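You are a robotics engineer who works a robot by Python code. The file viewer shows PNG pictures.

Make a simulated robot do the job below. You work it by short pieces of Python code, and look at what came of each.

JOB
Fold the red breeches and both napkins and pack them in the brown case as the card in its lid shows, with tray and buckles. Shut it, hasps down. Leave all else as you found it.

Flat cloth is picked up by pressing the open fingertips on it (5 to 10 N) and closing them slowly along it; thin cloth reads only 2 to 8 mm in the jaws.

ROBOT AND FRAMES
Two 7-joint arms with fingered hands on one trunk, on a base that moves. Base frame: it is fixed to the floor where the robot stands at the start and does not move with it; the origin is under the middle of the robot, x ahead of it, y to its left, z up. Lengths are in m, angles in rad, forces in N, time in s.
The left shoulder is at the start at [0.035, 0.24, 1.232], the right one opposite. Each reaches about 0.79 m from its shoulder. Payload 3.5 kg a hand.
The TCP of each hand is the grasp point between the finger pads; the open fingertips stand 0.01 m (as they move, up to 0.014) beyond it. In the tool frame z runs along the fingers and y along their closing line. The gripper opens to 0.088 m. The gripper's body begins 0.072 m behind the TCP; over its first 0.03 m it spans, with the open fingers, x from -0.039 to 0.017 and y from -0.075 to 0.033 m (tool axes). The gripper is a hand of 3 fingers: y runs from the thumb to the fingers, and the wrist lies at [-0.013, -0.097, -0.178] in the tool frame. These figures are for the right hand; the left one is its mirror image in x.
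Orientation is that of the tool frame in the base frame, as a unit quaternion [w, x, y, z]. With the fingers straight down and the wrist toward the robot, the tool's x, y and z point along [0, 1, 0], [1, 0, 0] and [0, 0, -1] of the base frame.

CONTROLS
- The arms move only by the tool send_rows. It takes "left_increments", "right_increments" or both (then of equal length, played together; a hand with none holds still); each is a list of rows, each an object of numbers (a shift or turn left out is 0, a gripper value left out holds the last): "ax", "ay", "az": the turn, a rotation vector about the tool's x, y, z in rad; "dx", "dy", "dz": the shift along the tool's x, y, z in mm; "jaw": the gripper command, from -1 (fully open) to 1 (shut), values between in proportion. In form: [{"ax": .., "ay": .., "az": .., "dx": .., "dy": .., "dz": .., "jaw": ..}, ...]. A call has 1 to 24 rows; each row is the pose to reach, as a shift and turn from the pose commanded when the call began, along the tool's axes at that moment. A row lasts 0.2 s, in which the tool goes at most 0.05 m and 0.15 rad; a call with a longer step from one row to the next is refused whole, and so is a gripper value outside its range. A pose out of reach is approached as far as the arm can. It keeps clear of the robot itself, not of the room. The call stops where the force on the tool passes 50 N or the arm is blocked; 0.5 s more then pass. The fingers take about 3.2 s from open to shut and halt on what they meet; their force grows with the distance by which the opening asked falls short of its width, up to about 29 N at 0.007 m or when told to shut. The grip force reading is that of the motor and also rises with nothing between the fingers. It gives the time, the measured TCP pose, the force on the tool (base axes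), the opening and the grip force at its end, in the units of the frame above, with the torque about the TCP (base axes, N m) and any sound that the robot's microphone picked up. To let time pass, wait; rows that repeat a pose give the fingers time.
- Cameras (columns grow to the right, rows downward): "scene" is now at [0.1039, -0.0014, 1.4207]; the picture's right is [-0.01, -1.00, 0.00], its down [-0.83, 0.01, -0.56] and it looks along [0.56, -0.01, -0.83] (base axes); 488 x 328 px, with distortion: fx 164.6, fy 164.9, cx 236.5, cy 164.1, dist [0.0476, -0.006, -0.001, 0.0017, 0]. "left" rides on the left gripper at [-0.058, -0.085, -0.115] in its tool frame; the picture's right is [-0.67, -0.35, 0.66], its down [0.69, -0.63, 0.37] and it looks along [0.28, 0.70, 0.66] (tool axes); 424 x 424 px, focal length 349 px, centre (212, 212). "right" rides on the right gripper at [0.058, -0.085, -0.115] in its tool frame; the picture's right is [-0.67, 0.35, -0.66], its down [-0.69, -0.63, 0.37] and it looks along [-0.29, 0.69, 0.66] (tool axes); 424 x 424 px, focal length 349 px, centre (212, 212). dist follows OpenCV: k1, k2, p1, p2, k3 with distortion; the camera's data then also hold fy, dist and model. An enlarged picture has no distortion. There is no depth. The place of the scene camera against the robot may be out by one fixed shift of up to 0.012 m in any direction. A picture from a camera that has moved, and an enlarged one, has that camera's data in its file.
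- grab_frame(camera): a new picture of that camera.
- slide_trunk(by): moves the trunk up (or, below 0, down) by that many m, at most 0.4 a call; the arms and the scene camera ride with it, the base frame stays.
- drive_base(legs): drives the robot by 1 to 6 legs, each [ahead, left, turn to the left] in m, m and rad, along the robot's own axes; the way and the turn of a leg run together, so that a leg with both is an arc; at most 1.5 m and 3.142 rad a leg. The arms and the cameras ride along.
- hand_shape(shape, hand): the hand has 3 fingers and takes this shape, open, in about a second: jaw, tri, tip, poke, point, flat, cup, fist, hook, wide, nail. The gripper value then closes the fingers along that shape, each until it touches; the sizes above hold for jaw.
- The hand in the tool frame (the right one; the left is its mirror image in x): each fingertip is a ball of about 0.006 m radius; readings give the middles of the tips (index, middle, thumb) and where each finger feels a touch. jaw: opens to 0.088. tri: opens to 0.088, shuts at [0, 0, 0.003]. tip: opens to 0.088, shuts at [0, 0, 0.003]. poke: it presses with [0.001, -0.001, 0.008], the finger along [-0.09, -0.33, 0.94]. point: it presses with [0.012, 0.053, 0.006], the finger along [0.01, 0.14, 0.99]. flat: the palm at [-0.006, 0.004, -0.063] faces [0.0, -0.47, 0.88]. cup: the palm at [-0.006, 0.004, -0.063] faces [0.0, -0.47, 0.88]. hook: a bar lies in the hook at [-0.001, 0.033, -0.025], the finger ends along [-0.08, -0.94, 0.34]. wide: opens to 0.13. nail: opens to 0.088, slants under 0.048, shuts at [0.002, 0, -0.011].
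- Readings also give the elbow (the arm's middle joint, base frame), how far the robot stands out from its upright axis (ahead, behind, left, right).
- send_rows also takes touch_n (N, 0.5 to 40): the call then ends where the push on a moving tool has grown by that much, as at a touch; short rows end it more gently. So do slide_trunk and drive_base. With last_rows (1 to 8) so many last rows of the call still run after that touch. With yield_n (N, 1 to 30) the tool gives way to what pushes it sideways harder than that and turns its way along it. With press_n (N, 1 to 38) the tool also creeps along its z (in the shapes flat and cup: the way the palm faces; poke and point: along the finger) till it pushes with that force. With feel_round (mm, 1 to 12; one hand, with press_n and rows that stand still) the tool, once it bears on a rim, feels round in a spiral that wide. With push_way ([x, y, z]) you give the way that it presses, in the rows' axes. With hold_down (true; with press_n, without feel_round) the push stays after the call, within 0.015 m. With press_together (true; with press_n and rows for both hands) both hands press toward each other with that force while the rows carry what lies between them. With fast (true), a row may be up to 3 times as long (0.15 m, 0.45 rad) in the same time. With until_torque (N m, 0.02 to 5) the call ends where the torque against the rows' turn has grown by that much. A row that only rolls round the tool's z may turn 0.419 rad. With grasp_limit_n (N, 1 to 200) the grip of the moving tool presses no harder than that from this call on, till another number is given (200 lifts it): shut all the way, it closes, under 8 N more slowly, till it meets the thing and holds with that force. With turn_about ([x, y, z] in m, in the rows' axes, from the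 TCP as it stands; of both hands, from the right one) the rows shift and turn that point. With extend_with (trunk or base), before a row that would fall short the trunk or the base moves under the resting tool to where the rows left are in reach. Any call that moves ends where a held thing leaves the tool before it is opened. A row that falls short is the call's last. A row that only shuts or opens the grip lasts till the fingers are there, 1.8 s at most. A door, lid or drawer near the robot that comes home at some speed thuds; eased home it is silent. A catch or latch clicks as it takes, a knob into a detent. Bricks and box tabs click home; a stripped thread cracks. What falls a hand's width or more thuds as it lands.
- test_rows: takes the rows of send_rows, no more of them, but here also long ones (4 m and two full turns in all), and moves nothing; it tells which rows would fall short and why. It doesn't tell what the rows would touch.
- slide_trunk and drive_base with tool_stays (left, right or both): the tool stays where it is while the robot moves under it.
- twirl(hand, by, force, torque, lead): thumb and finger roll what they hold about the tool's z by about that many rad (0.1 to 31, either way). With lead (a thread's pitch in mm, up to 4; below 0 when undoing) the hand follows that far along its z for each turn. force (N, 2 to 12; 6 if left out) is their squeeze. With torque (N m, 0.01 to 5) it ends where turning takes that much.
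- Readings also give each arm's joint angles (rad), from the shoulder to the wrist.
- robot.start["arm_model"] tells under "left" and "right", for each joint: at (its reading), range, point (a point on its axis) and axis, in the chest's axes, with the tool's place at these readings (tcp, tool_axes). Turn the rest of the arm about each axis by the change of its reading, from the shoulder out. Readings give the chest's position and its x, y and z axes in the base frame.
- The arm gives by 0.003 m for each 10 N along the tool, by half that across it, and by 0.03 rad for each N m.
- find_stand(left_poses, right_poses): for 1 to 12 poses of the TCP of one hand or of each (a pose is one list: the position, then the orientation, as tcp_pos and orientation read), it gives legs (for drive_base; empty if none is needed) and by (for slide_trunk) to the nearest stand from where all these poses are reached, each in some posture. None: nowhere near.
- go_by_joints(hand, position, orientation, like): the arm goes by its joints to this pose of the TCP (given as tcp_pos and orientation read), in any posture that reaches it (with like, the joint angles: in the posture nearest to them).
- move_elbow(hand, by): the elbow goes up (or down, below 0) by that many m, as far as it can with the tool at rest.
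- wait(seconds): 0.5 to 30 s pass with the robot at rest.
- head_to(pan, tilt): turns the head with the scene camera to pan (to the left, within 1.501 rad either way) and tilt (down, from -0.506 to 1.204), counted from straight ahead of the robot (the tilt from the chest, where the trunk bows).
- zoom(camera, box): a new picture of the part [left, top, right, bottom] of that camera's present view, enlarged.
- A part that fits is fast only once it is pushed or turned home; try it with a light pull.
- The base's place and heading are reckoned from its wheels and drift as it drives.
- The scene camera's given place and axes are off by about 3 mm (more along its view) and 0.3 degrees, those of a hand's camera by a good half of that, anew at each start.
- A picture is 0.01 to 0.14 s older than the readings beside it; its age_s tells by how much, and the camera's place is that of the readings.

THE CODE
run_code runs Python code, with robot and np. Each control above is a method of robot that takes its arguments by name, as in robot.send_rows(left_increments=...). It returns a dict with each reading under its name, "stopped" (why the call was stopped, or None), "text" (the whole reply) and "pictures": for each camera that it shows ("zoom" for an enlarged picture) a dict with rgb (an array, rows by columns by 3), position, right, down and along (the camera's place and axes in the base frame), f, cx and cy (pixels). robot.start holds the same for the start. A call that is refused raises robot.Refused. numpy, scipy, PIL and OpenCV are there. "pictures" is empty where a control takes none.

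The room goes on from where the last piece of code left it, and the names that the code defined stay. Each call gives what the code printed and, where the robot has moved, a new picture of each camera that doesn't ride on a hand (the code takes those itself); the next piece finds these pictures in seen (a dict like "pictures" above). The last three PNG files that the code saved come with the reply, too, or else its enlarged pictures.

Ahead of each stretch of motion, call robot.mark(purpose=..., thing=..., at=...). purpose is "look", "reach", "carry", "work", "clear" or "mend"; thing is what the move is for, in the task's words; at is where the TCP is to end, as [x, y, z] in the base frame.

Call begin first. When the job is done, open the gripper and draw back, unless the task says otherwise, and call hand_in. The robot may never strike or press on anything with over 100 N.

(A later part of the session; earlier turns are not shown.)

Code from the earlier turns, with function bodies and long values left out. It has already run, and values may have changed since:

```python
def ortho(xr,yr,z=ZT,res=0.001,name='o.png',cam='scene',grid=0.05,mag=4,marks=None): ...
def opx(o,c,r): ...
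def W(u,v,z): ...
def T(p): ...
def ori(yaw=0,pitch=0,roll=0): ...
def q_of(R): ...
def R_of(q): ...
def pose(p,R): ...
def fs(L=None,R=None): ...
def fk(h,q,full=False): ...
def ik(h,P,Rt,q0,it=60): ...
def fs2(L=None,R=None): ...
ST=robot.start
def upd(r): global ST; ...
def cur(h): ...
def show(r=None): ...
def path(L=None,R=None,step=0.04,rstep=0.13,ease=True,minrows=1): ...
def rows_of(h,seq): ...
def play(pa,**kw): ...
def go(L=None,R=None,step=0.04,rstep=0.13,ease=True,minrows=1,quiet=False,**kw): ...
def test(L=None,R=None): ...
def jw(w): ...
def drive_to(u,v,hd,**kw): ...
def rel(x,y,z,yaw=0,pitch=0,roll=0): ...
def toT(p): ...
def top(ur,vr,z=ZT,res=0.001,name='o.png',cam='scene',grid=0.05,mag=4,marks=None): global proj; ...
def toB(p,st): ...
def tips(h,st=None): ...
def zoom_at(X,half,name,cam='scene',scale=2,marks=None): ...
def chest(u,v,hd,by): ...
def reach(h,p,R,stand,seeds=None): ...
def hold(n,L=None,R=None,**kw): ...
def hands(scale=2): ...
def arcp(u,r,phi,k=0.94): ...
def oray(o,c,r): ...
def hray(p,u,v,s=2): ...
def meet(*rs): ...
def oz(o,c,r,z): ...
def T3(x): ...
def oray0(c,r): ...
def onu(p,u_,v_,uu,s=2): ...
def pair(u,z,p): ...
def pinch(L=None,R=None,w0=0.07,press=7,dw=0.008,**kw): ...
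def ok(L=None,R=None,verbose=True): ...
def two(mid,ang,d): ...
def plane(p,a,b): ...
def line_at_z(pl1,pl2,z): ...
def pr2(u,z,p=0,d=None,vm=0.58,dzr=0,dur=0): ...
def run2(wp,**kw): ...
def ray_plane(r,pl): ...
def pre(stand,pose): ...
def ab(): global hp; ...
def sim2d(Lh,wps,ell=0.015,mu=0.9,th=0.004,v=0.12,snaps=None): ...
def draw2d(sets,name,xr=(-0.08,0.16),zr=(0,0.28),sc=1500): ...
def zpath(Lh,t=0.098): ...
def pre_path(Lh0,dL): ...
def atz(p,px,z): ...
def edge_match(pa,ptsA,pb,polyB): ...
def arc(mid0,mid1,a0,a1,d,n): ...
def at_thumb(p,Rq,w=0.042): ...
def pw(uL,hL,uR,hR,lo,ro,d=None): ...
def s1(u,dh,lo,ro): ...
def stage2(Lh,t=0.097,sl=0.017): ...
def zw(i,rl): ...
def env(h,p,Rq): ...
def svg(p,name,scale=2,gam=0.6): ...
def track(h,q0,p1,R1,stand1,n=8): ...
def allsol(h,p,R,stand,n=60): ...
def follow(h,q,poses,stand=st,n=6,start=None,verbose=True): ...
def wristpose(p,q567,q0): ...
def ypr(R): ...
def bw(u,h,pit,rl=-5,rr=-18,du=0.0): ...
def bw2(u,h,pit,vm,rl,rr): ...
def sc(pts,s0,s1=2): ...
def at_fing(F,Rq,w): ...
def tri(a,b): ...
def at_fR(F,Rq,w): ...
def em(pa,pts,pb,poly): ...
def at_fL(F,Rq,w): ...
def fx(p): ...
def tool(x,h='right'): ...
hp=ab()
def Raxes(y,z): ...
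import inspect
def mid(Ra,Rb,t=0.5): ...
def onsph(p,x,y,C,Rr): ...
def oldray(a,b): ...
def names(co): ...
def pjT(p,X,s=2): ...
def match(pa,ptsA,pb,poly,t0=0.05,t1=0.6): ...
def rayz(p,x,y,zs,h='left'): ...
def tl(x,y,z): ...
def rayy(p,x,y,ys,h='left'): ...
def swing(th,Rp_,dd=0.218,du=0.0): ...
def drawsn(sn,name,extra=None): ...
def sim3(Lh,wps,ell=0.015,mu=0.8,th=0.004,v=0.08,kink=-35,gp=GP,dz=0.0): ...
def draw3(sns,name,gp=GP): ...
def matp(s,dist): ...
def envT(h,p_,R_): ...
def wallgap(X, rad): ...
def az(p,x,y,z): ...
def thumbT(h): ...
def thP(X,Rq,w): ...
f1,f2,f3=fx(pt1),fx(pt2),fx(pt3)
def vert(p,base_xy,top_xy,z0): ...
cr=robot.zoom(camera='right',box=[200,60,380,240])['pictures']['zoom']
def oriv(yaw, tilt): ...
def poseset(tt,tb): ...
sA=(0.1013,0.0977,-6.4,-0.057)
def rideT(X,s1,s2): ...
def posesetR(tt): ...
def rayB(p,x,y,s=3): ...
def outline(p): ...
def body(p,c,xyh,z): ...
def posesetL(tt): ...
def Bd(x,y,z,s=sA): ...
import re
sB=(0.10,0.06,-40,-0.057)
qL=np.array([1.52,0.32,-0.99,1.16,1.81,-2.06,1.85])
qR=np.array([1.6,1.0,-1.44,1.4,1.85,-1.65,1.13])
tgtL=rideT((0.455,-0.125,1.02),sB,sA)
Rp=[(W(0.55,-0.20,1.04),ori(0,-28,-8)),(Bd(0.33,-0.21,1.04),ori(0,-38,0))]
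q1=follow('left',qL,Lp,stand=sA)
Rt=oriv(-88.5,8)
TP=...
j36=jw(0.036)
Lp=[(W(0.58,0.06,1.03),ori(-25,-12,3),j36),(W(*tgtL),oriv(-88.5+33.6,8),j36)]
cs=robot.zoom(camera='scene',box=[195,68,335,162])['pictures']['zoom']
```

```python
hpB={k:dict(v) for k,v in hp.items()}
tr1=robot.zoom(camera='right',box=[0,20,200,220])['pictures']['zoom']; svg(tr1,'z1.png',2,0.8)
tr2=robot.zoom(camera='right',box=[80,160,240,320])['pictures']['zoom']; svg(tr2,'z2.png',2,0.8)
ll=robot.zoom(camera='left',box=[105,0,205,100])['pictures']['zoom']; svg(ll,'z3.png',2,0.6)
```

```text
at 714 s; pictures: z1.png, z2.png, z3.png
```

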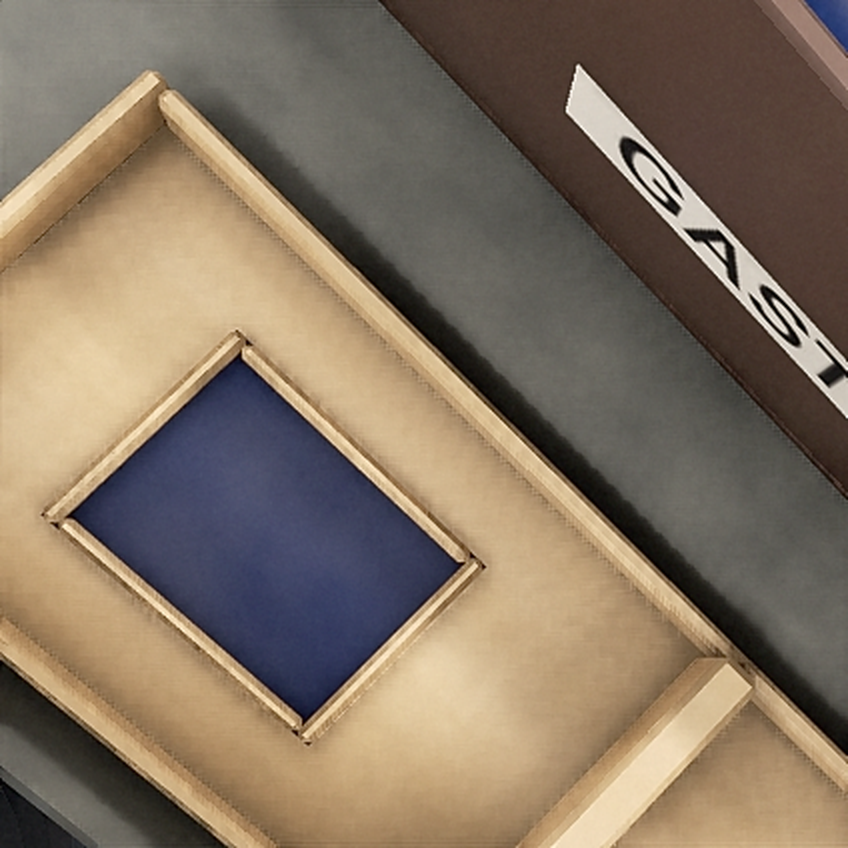

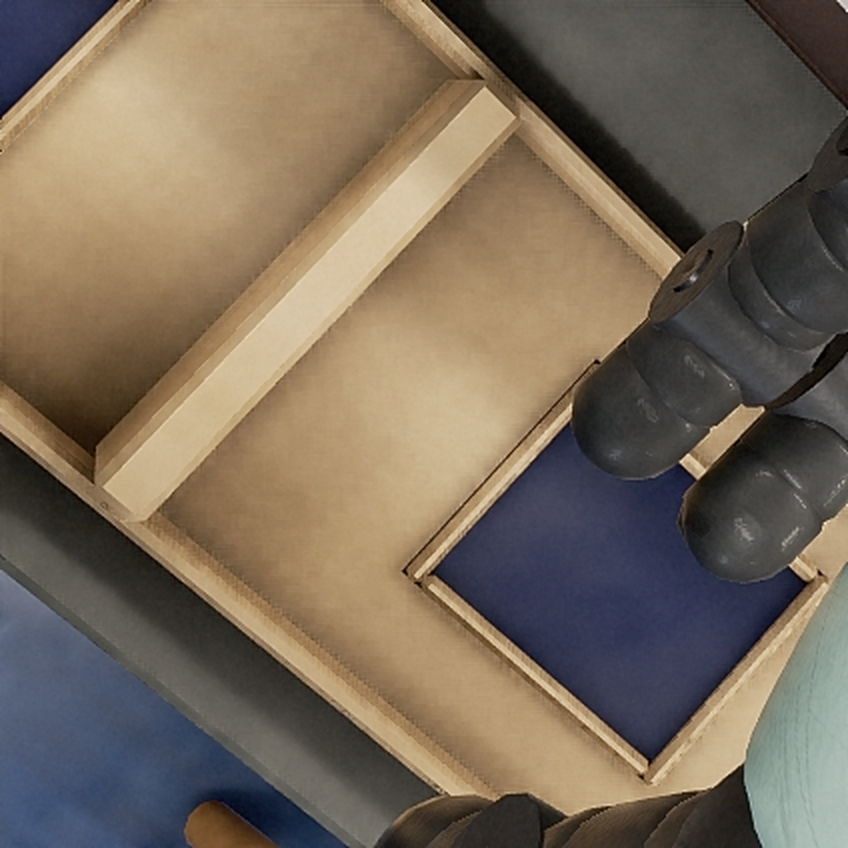

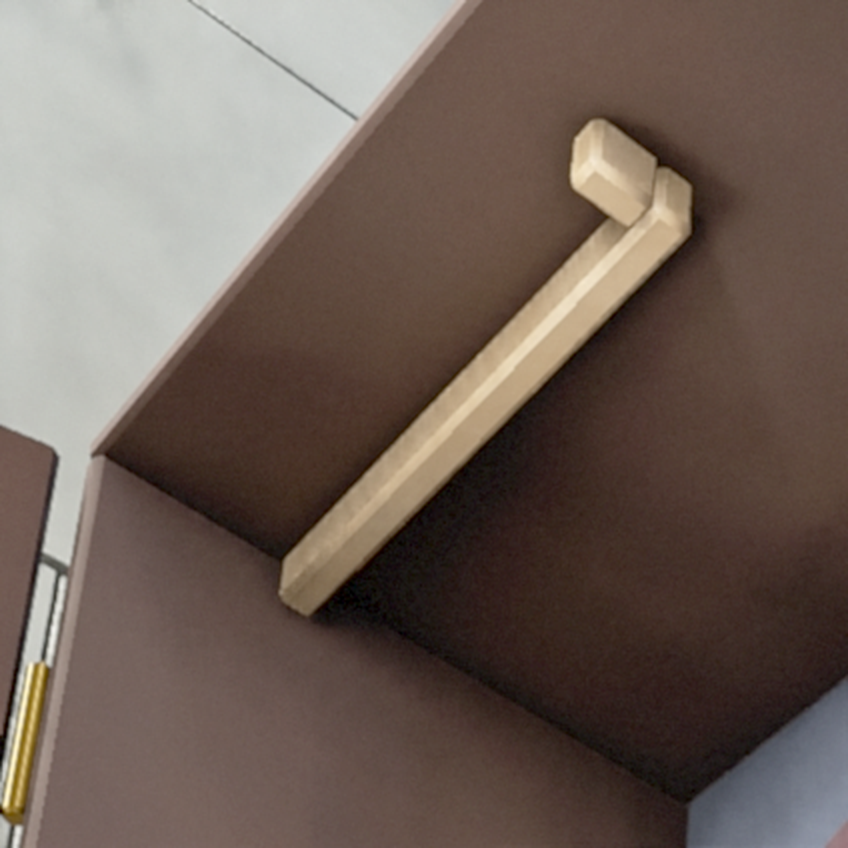

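```python
def az4(p,x,y,z):
    o,d=hray(p,x,y); return o+d*((z-o[2])/d[2])
np.set_printoptions(precision=4,suppress=True)
print('div far-left top',meet(hray(tr2,484,82),hray(f2,719,63)))
print('div near-left top',meet(hray(tr2,101,485),hray(f2,858,391)))
print('div near-right top',meet(hray(tr2,137,520),hray(f2,889,384)))
print('tray far-left top',meet(hray(tr1,151,71),hray(f2,141,194)))
print('pocketL far-left outer',meet(hray(tr1,237,331),hray(f2,311,264)),' near-right',meet(hray(tr1,307,743),hray(f2,619,402)))
zD=0.838
dv=np.array([az4(tr2,*xy,zD) for xy in [(484,80),(520,118),(137,522),(97,484)]]); print(dv,dv.mean(0))
pl=np.array([az4(tr1,*xy,0.806) for xy in [(240,359),(461,565),(304,722),(72,518)]]); print(pl,pl.mean(0),[np.linalg.norm(pl[i]-pl[(i+1)%4]).round(4) for i in range(4)])
pr=np.array([az4(tr2,*xy,0.806) for xy in [(809,583),(650,762),(436,577)]]); print(pr,(pr[0]+pr[2])/2)
print('tray FL outer',az4(tr1,151,70,0.82),'far wall',az4(tr1,848,765,0.82),'near wall',az4(tr1,0,652,0.82),az4(tr1,237,848,0.82))
print('BR top',meet(hray(ll,103,456),hray(cr,728,232)),'BR floor',meet(hray(ll,686,803),hray(cr,148,320)),'ledge back',meet(hray(ll,283,558),hray(cr,520,265)),meet(hray(ll,279,597),hray(cr,497,225)))
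def atv(p,x,y,vv):
    o,d=hray(p,x,y); return o+d*((vv-o[1])/d[1])
print('lug back foot',az4(ll,628,226,0.912),az4(ll,612,217,0.912),'front',az4(ll,652,205,0.912),'lug top',atv(ll,571,182,-0.281))
```

```text
div far-left top (array([ 0.4575, -0.1354,  0.8456]), [0.0001, 0.0001])
div near-left top (array([ 0.3586, -0.1373,  0.8461]), [0.0007, 0.0007])
div near-right top (array([ 0.3583, -0.1459,  0.847 ]), [0.0004, 0.0004])
tray far-left top (array([0.4607, 0.0336, 0.8252]), [0.0003, 0.0003])
pocketL far-left outer (array([ 0.4351, -0.0109,  0.8122]), [0.0005, 0.0005])  near-right (array([ 0.3778, -0.0846,  0.8129]), [0.0007, 0.0007])
[[ 0.4589 -0.1362  0.838 ]
 [ 0.4587 -0.146   0.838 ]
 [ 0.3569 -0.1473  0.838 ]
 [ 0.3574 -0.1373  0.838 ]] [ 0.408  -0.1417  0.838 ]
[[ 0.4318 -0.0139  0.806 ]
 [ 0.4332 -0.0794  0.806 ]
 [ 0.3808 -0.0801  0.806 ]
 [ 0.3803 -0.0147  0.806 ]] [ 0.4065 -0.047   0.806 ] [np.float64(0.0655), np.float64(0.0524), np.float64(0.0655), np.float64(0.0515)]
[[ 0.4362 -0.2705  0.806 ]
 [ 0.3838 -0.2707  0.806 ]
 [ 0.3827 -0.2059  0.806 ]] [ 0.4094 -0.2382  0.806 ]
tray FL outer [0.4619 0.0357 0.82  ] far wall [ 0.4644 -0.1798  0.82  ] near wall [ 0.3504 -0.0271  0.82  ] [ 0.3512 -0.0898  0.82  ]
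BR top (array([ 0.8667, -0.2945,  0.9519]), [0.0013, 0.0013]) BR floor (array([ 0.8609, -0.2897,  0.8049]), [0.0016, 0.0016]) ledge back (array([ 0.8611, -0.2909,  0.9123]), [0.0016, 0.0016]) (array([ 0.8612, -0.2811,  0.9116]), [0.0018, 0.0018])
lug back foot [ 0.7408 -0.2862  0.912 ] [ 0.7467 -0.2932  0.912 ] front [ 0.7334 -0.2853  0.912 ] lug top [ 0.7364 -0.281   0.9273]
at 714 s; pictures: none, as the robot has not moved
```

```python
robot.mark(purpose='reach',thing='tray',at=[float(x) for x in W(0.408,-0.142,0.821)])
r=drive_to(0.10,0.06,-40)
r=robot.head_to(pan=0.45,tilt=0.62); upd(r)
ab()
```

```text
t 716.5 stopped: None
  left T [ 0.4593 -0.1155  1.02  ] ypr [-86.5   0.1   8.2] F [-0.8, -1.1, -1.1] w 0.0358 g 0.0 elb [0.58 0.2  1.08] q [ 1.01  0.87 -0.66  2.41  1.6  -1.9   1.2 ]
  right T [ 0.2279 -0.3098  1.0396] ypr [-32.2 -37.9  -0. ] F [-1.0, 0.1, 0.9] w 0.0342 g 0.0 elb [-0.01 -0.45  1.28] q [ 1.74  1.41 -1.45  2.27  2.35 -1.7   1.61]
  base [0.1007 0.058 ] -38.7 chest [0.1052 0.0537 1.1761] bow 0.112 trunk [-0.252, 0.202] out [0.44, 0.25, 0.49, 0.54]
  > stops so far: 2, the hardest at 87 N
at 718 s; pictures: scene, ab.png
```

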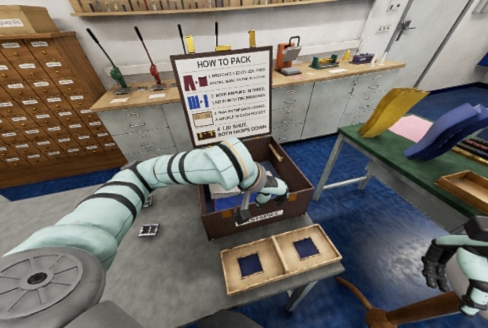

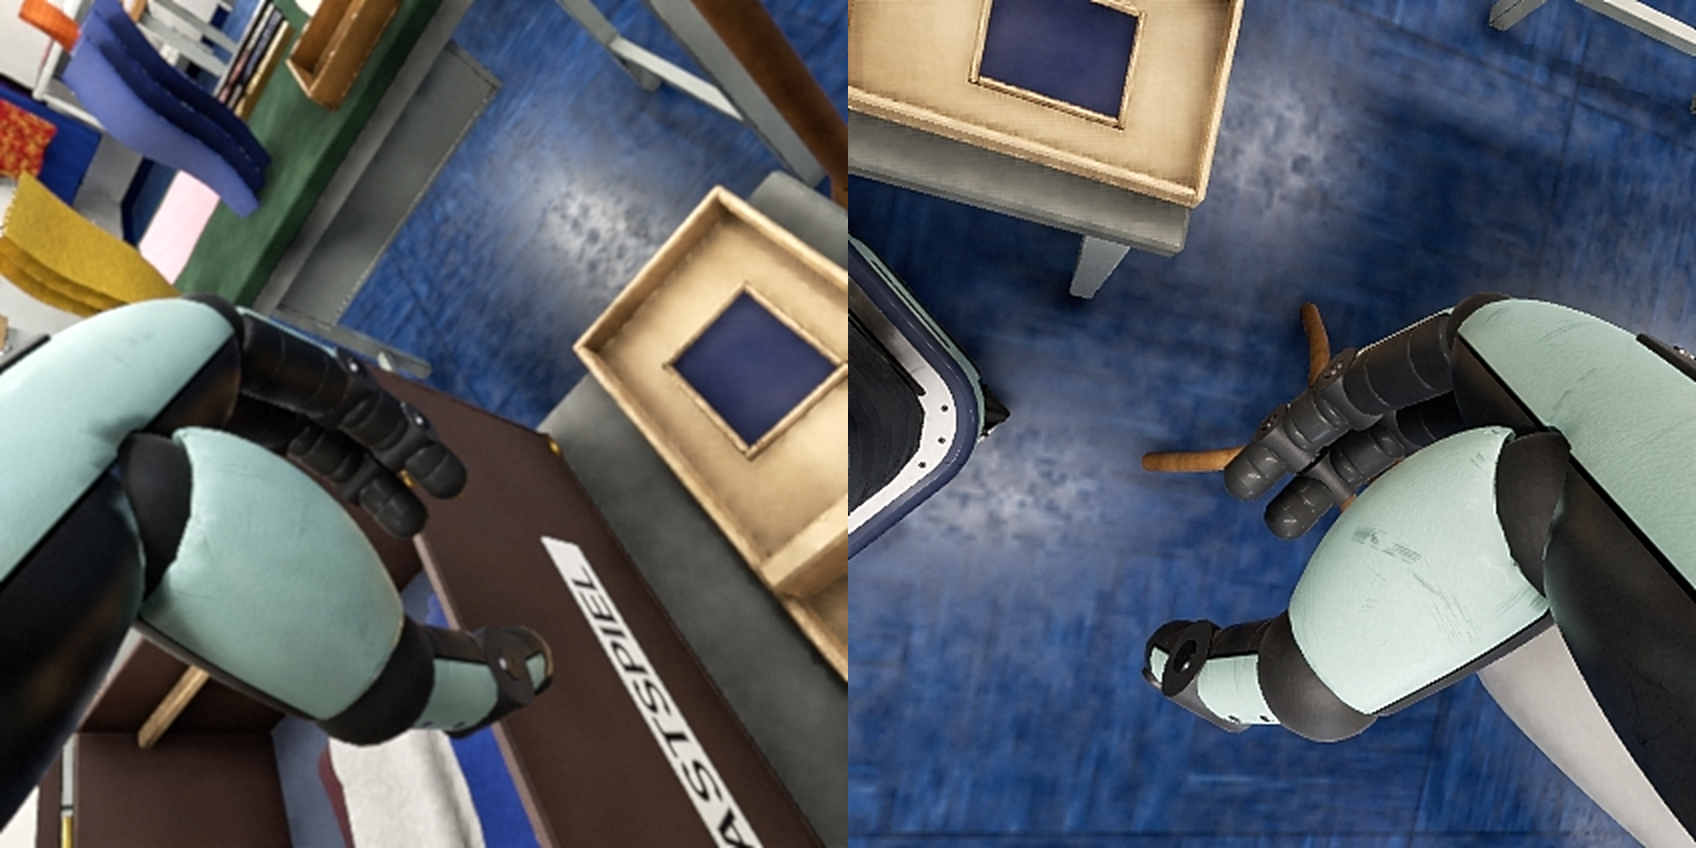

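```python
hpC={k:dict(v) for k,v in hp.items()}
a1=robot.zoom(camera='left',box=[274,80,424,230])['pictures']['zoom']; svg(a1,'z1.png',2,0.8)
a2=robot.zoom(camera='right',box=[50,0,210,160])['pictures']['zoom']; svg(a2,'z2.png',2,0.8)
a3=robot.zoom(camera='left',box=[0,264,160,424])['pictures']['zoom']; svg(a3,'z3.png',2,0.5)
```

```text
at 718 s; pictures: z1.png, z2.png, z3.png
```

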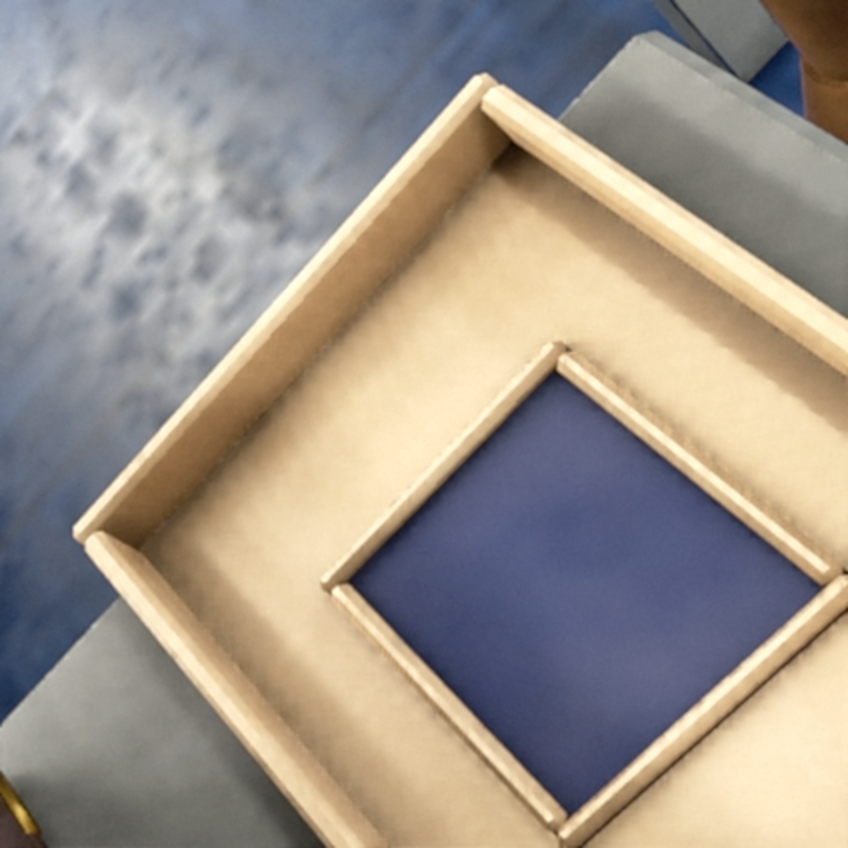

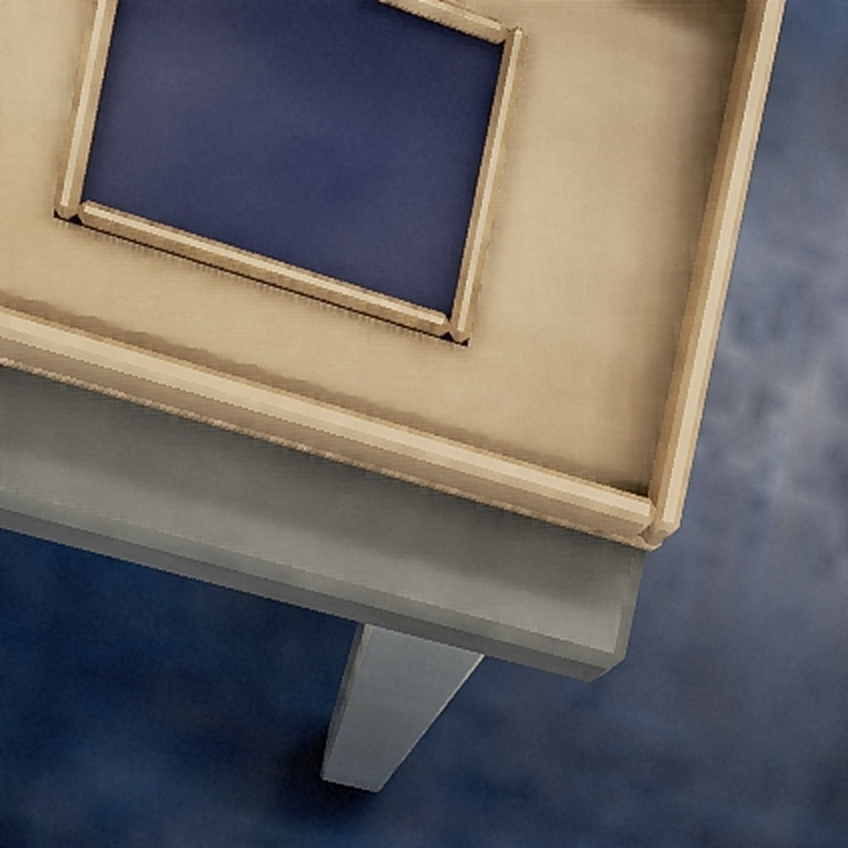

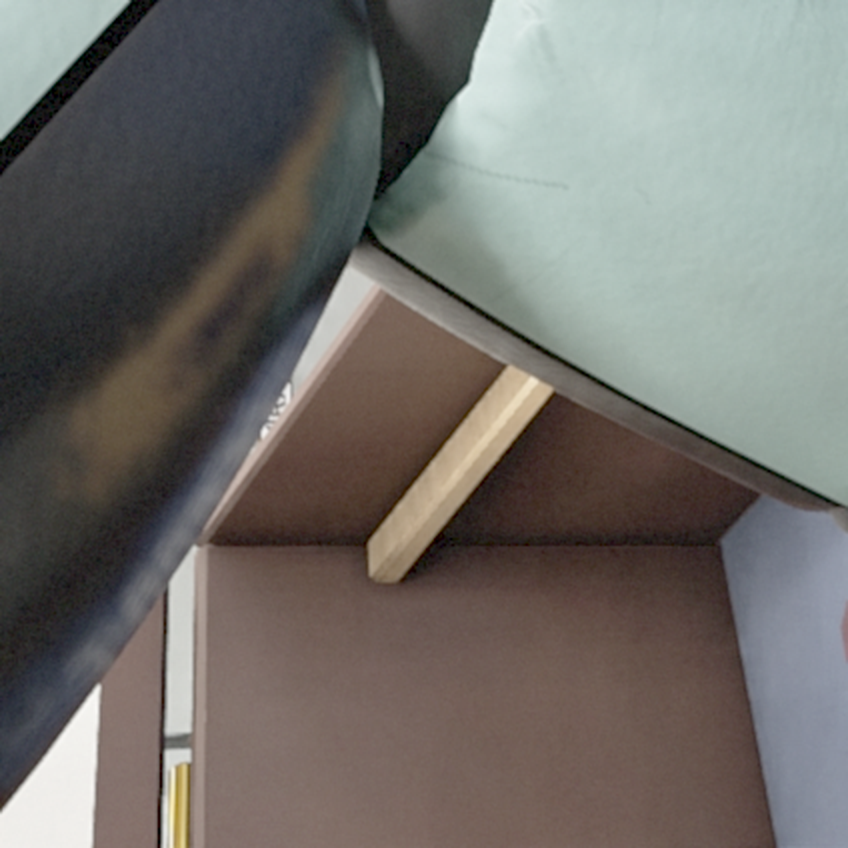

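```python
print('pocket FR inner',meet(hray(a1,351,582),hray(a2,501,45)))
print('pocket NR inner',meet(hray(a1,556,371),hray(a2,453,314)))
print('pocket NL inner',meet(hray(a1,821,586),hray(a2,85,200)))
print('tray NR top',meet(hray(a1,487,76),hray(a2,672,532)))
for z in (0.806,):
    print('L cam',[az4(a1,*xy,z) for xy in [(351,582),(556,371),(821,586),(568,815)]])
    print('R cam',[az4(a2,*xy,z) for xy in [(501,45),(453,314),(85,200)]])
print('tray right end',az4(a1,72,533,0.82),az4(a1,485,72,0.82), az4(a2,680,530,0.82),az4(a2,785,0,0.82))
print('divider far end',az4(hpC['left'],762,568,0.838),az4(hpC['left'],772,590,0.838),az4(hpC['left'],846,500,0.838))
print('case BR floor',az4(a3,721,545,0.803),vert(a3,(721,545),(208,545),0.803))
```

```text
pocket FR inner (array([ 0.4397, -0.2705,  0.8007]), [0.0008, 0.0008])
pocket NR inner (array([ 0.3878, -0.2721,  0.8003]), [0.0007, 0.0007])
pocket NL inner (array([ 0.3857, -0.205 ,  0.8022]), [0.0005, 0.0005])
tray NR top (array([ 0.3568, -0.3208,  0.8144]), [0.0002, 0.0002])
L cam [array([ 0.4381, -0.2661,  0.806 ]), array([ 0.3871, -0.2675,  0.806 ]), array([ 0.3852, -0.2027,  0.806 ]), array([ 0.437 , -0.2014,  0.806 ])]
R cam [array([ 0.4381, -0.2706,  0.806 ]), array([ 0.3866, -0.2722,  0.806 ]), array([ 0.3849, -0.2058,  0.806 ])]
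tray right end [ 0.471  -0.3144  0.82  ] [ 0.3567 -0.3166  0.82  ] [ 0.3564 -0.3215  0.82  ] [ 0.4592 -0.3196  0.82  ]
divider far end [ 0.4587 -0.1423  0.838 ] [ 0.461  -0.1333  0.838 ] [ 0.4177 -0.1434  0.838 ]
case BR floor [ 0.8674 -0.2867  0.803 ] (array([ 0.8674, -0.2867,  0.803 ]), array([ 0.8672, -0.287 ,  0.9539]), [0.0003, 0.0003])
at 718 s; pictures: none, as the robot has not moved
```

```python
sB=(0.1007,0.058,-38.7,-0.057)
BX=[((0.509,-0.305,0.8),(0.518,0.078,0.956)),((0.509,0.068,0.8),(0.865,0.085,0.956)),((0.509,-0.305,0.8),(0.872,-0.286,0.956)),((0.852,-0.30,0.8),(0.875,0.085,0.956))]
def wallgap(X,rad):
    return min(np.linalg.norm(np.maximum(np.maximum(np.array(a)-X,X-np.array(b)),0)) for a,b in BX)-rad
def armgap(elb,wr):
    return round(min(wallgap(np.array(elb)*(1-t)+np.array(wr)*t,0.06 if t<0.2 else 0.047) for t in np.linspace(0,1,21)),3)
def wristT(h,p_,R_): return envT(h,p_,R_)['wrist'][0]
qL=np.array(ST['left_joint angles'])
for tt in (8,13):
    Rt=oriv(-89,tt); q=qL
    for X in [(0.42,-0.137,0.92),(0.4103,-0.1395,0.823),(0.415,-0.138,0.93),(0.44,-0.135,1.0)]:
        q=follow('left',q,[(W(*X),Rt)],stand=sB,verbose=False)
        o=reach('left',W(*X),Rt,sB,[q]); print(tt,X,o[4],np.round(q,2),armgap(o[4],wristT('left',W(*X),Rt)))
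```

```text
8 (0.42, -0.137, 0.92) [0.54 0.19 1.  ] [ 0.79  0.67 -0.85  2.34  1.18 -1.81  1.07] 0.032
8 (0.4103, -0.1395, 0.823) [0.49 0.22 0.94] [ 0.57  0.59 -0.94  2.18  0.82 -1.55  0.83] 0.017
8 (0.415, -0.138, 0.93) [0.47 0.17 0.93] [ 0.6   0.4  -0.62  2.34  1.23 -2.14  0.96] 0.013
8 (0.44, -0.135, 1.0) [0.51 0.14 0.97] [ 0.79  0.43 -0.46  2.35  1.62 -2.39  1.18] -0.009
13 (0.42, -0.137, 0.92) [0.54 0.18 1.  ] [ 0.82  0.66 -0.91  2.36  1.13 -1.88  1.11] 0.025
13 (0.4103, -0.1395, 0.823) [0.49 0.22 0.95] [ 0.6   0.59 -1.    2.19  0.74 -1.6   0.89] 0.024
13 (0.415, -0.138, 0.93) [0.47 0.17 0.93] [ 0.61  0.39 -0.67  2.36  1.16 -2.18  0.97] 0.014
13 (0.44, -0.135, 1.0) [0.51 0.14 0.97] [ 0.8   0.42 -0.51  2.38  1.58 -2.46  1.2 ] -0.008
at 718 s; pictures: none, as the robot has not moved
```

```python
Rt=oriv(-89,8)
robot.mark(purpose='reach',thing='tray',at=[float(x) for x in W(0.4103,-0.1395,0.823)])
r=robot.move_elbow(hand='left',by=0.06); upd(r); show(r)
Lp=[(W(0.425,-0.135,0.93),Rt,j36),(W(0.4103,-0.1395,0.858),Rt,j36)]
assert ok(L=[l[:2] for l in Lp])
r=go(L=Lp,step=0.025)
print('arm gap',armgap(T(np.array(ST['left_elbow'])),wristT('left',*cur('left')[:2])))
ab()
a1=robot.zoom(camera='left',box=[170,170,424,424])['pictures']['zoom']; svg(a1,'z1.png',2,0.8)
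```

```text
t 718.7 stopped: None
  left T [ 0.4594 -0.115   1.02  ] ypr [-86.5   0.1   8.2] F [-0.8, -0.7, -0.7] w 0.0358 g 0.0 elb [0.6  0.22 1.14] q [ 1.2   1.03 -0.89  2.42  1.53 -1.64  1.21]
  right T [ 0.2281 -0.3094  1.0398] ypr [-32.2 -38.   -0.1] F [-1.0, -0.5, 1.2] w 0.0342 g 0.1 elb [-0.01 -0.45  1.28] q [ 1.74  1.41 -1.45  2.27  2.35 -1.7   1.61]
  base [0.1007 0.058 ] -38.7 chest [0.1052 0.0542 1.1764] bow 0.112 trunk [-0.252, 0.202] out [0.43, 0.25, 0.5, 0.54]
  > stops so far: 2, the hardest at 87 N
t 720.7 stopped: None
  left T [ 0.4096 -0.1396  0.8583] ypr [-88.8   0.2   8. ] F [0.0, -1.1, -0.3] w 0.0358 g 0.0 elb [0.55 0.2  1.02] q [ 0.86  0.74 -1.16  2.26  0.9  -1.51  1.13]
  right T [ 0.2281 -0.3095  1.0398] ypr [-32.2 -38.   -0.1] F [-0.9, -0.4, 1.2] w 0.0342 g 0.1 elb [-0.01 -0.45  1.28] q [ 1.74  1.41 -1.45  2.27  2.35 -1.7   1.61]
  base [0.1007 0.058 ] -38.7 chest [0.1051 0.054  1.1764] bow 0.112 trunk [-0.252, 0.202] out [0.42, 0.25, 0.45, 0.54]
  > left joints allow a turn about the tool's z of: [5.061, -1.571]
  > stops so far: 2, the hardest at 87 N
arm gap 0.027
at 721 s; pictures: scene, ab.png, z1.png
```

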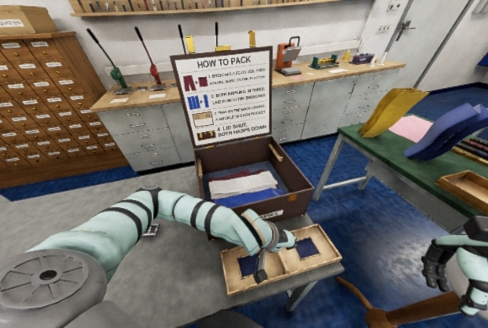

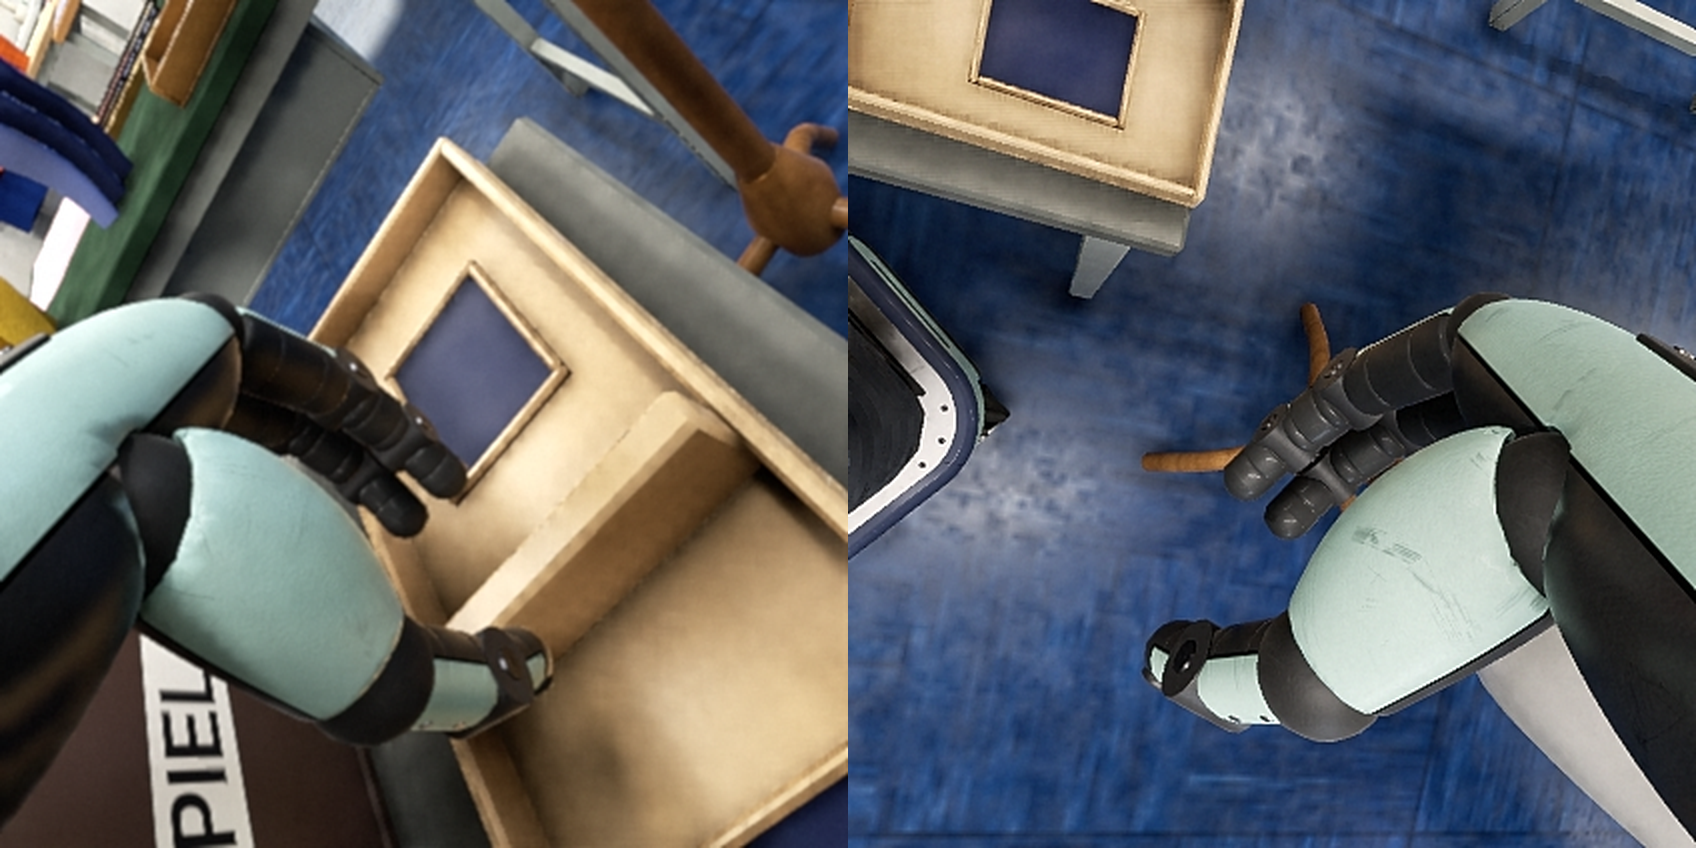

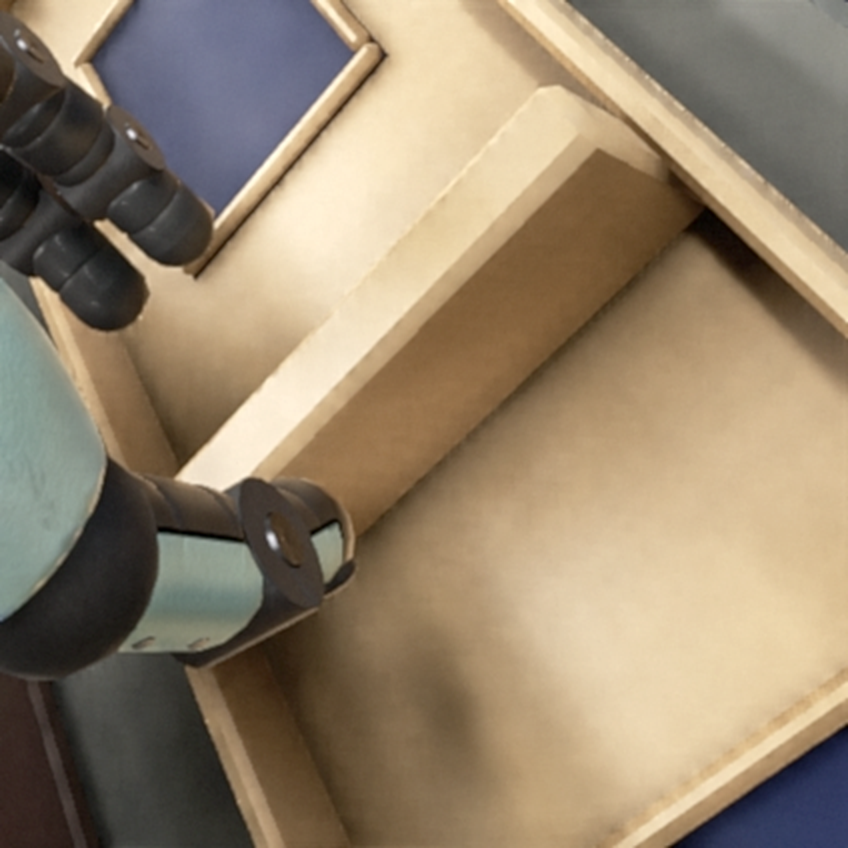

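```python
hpD={k:dict(v) for k,v in hp.items()}
print('pocket NR',meet(hray(hpD['left'],471,277),hray(hpC['left'],745,291)))
print('tray NR top',meet(hray(hpD['left'],442,138),hray(hpC['left'],720,186)))
print('pocket FR',meet(hray(hpD['left'],394,374),hray(hpC['left'],672,366)))
for z in (0.803,): print('foot',az4(a1,700,212,z),az4(a1,360,540,z))
for z in (0.836,0.84): print(z,'top R edge',az4(a1,545,88,z),az4(a1,178,476,z),'top L edge',az4(a1,581,133,z),az4(a1,255,472,z))
print('near wall outer top',az4(a1,560,0,0.818),az4(a1,848,258,0.818),'far wall outer',az4(a1,187,668,0.818),az4(a1,256,848,0.818))
print(vert(a1,(700,212),(598,149),0.803))
```

```text
pocket NR (array([ 0.3872, -0.2683,  0.805 ]), [0.0003, 0.0003])
tray NR top (array([ 0.3569, -0.3141,  0.8226]), [0.0, 0.0])
pocket FR (array([ 0.4374, -0.2664,  0.8069]), [0.0008, 0.0008])
foot [ 0.3602 -0.1364  0.803 ] [ 0.4354 -0.1338  0.803 ]
0.836 top R edge [ 0.3582 -0.1465  0.836 ] [ 0.4388 -0.145   0.836 ] top L edge [ 0.3587 -0.138   0.836 ] [ 0.4253 -0.1361  0.836 ]
0.84 top R edge [ 0.3575 -0.1437  0.84  ] [ 0.4356 -0.1423  0.84  ] top L edge [ 0.358  -0.1355  0.84  ] [ 0.4225 -0.1336  0.84  ]
near wall outer top [ 0.3511 -0.1681  0.818 ] [ 0.3496 -0.1129  0.818 ] far wall outer [ 0.4674 -0.1299  0.818 ] [ 0.4672 -0.1019  0.818 ]
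(array([ 0.3602, -0.1364,  0.803 ]), array([ 0.3597, -0.1366,  0.8327]), [0.0006, 0.0006])
at 721 s; pictures: none, as the robot has not moved
```

```python
Rt=oriv(-88.6,8); j24=jw(0.026)
robot.mark(purpose='reach',thing='tray',at=[float(x) for x in W(0.409,-0.1408,0.822)])
r=go(L=[(W(0.409,-0.1408,0.822),Rt,j24)],step=0.015,quiet=True)
r=hold(2,L=1.0)
print(ST['text'][:700])
ab()
```

```text
t 724.1 stopped: None
  left T [ 0.4097 -0.1418  0.8215] ypr [-88.9  -0.5   8. ] F [0.0, -1.1, -0.8] w 0.0048 g 28.9 elb [0.54 0.2  1.  ] q [ 0.81  0.71 -1.2   2.18  0.79 -1.42  1.07]
  right T [ 0.2282 -0.3095  1.0397] ypr [-32.2 -38.   -0.1] F [-0.9, -0.4, 1.3] w 0.0342 g 0.1 elb [-0.01 -0.45  1.28] q [ 1.74  1.41 -1.45  2.27  2.35 -1.7   1.61]
  base [0.1007 0.058 ] -38.7 chest [0.1052 0.0541 1.1763] bow 0.112 trunk [-0.252, 0.202] out [0.42, 0.25, 0.45, 0.54]
  > left_mean force: [-0.27, -0.91, -0.73]
  > left_touch: [[-0.0047, 0.0044, 0.0028], [0.0092, 0.0053, 0.0032], [-0.0011, -0.0069, 0.0018]]
  > right_mean force: [-0.92, -0.39, 1.26]
  > left joints allow a turn about the tool's z of: [4.887, -1.571]
  > stops so far: 2, the hardest at 87 N
t: 724.1
left_tcp_pos: [0.3817, -0.2056, 0.8215]
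left_orientation: [0.001, 0.995, -0.07, 0.07]
left_force: [0.0, -1.1, -0.8]
left_mean force: [-0.27, -0.91, -0.73]
left_torque: [-0.26, 0.22, 0.08]
left_width: 0.0048
left_grip_force: 28.9
left_shape: jaw
left_fingertips: [[-0.0058, 0.0069, 0.0036], [0.0097, 0.0077, 0.0025], [0.0013, -0.0103, 0.0031]]
left_touch: [[-0.0047, 0.0044, 0.0028], [0.0092, 0.0053, 0.0032], [-0.0011, -0.0069, 0.0018]]
left_joint angles: [0.806, 0.714, -1.199, 2.178, 0.794, -1.422, 1.073]
left_elbow: [0.566, 0.114, 1.001]
right_tcp_pos: [0.1756, -0.3421, 1.0397]
right_orientation: [-0.296, 0.862, 0.389, -0.135]
right_force: [-0.9, -0.4, 1.3]
right_mean force: [-0.92, -
at 724 s; pictures: scene, ab.png
```

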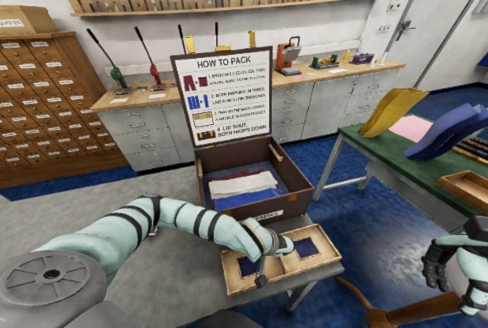

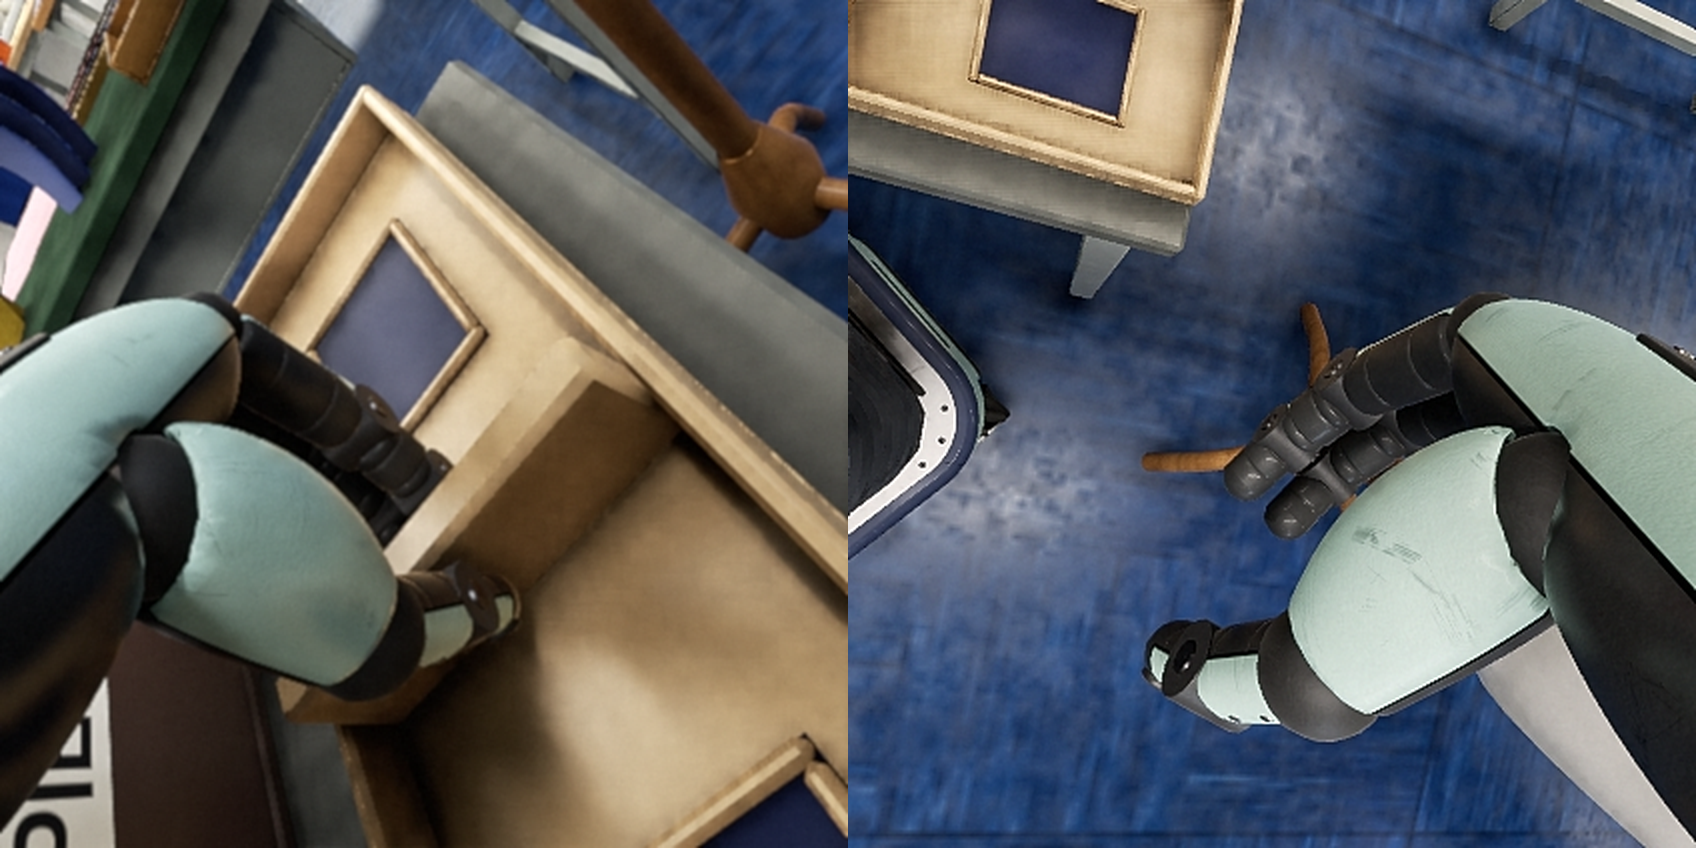

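```python
hpE={k:dict(v) for k,v in hp.items()}; pE,RE=cur('left')[:2]
Lp=[(W(0.41,-0.141,0.86),Rt),(W(0.418,-0.138,0.95),Rt),(W(0.44,-0.13,1.008),Rt)]
assert ok(L=Lp)
robot.mark(purpose='carry',thing='tray',at=[float(x) for x in W(0.797,-0.106,0.935)])
r=go(L=Lp,step=0.022)
ab()
pz=zoom_at(W(0.45,-0.13,0.98),90,'z1.png')
```

```text
t 726.7 stopped: None
  left T [ 0.4403 -0.1288  1.0083] ypr [-88.8   0.1   7.8] F [-1.5, -0.5, -1.7] w 0.0045 g 28.8 elb [0.59 0.19 1.13] q [ 1.18  0.94 -0.92  2.4   1.49 -1.67  1.22]
  right T [ 0.2283 -0.3095  1.0397] ypr [-32.2 -38.   -0.1] F [-0.9, -0.4, 1.3] w 0.0342 g 0.0 elb [-0.01 -0.45  1.28] q [ 1.74  1.41 -1.45  2.27  2.35 -1.7   1.61]
  base [0.1007 0.058 ] -38.7 chest [0.1055 0.0539 1.1763] bow 0.112 trunk [-0.252, 0.202] out [0.42, 0.25, 0.48, 0.54]
  > left_touch: [[-0.005, 0.0052, 0.0035], [0.0082, 0.0057, 0.0029], [-0.0004, -0.0067, 0.0018]]
  > left joints allow a turn about the tool's z of: [2.094, -1.047]
  > stops so far: 2, the hardest at 87 N
at 727 s; pictures: scene, ab.png, z1.png
```

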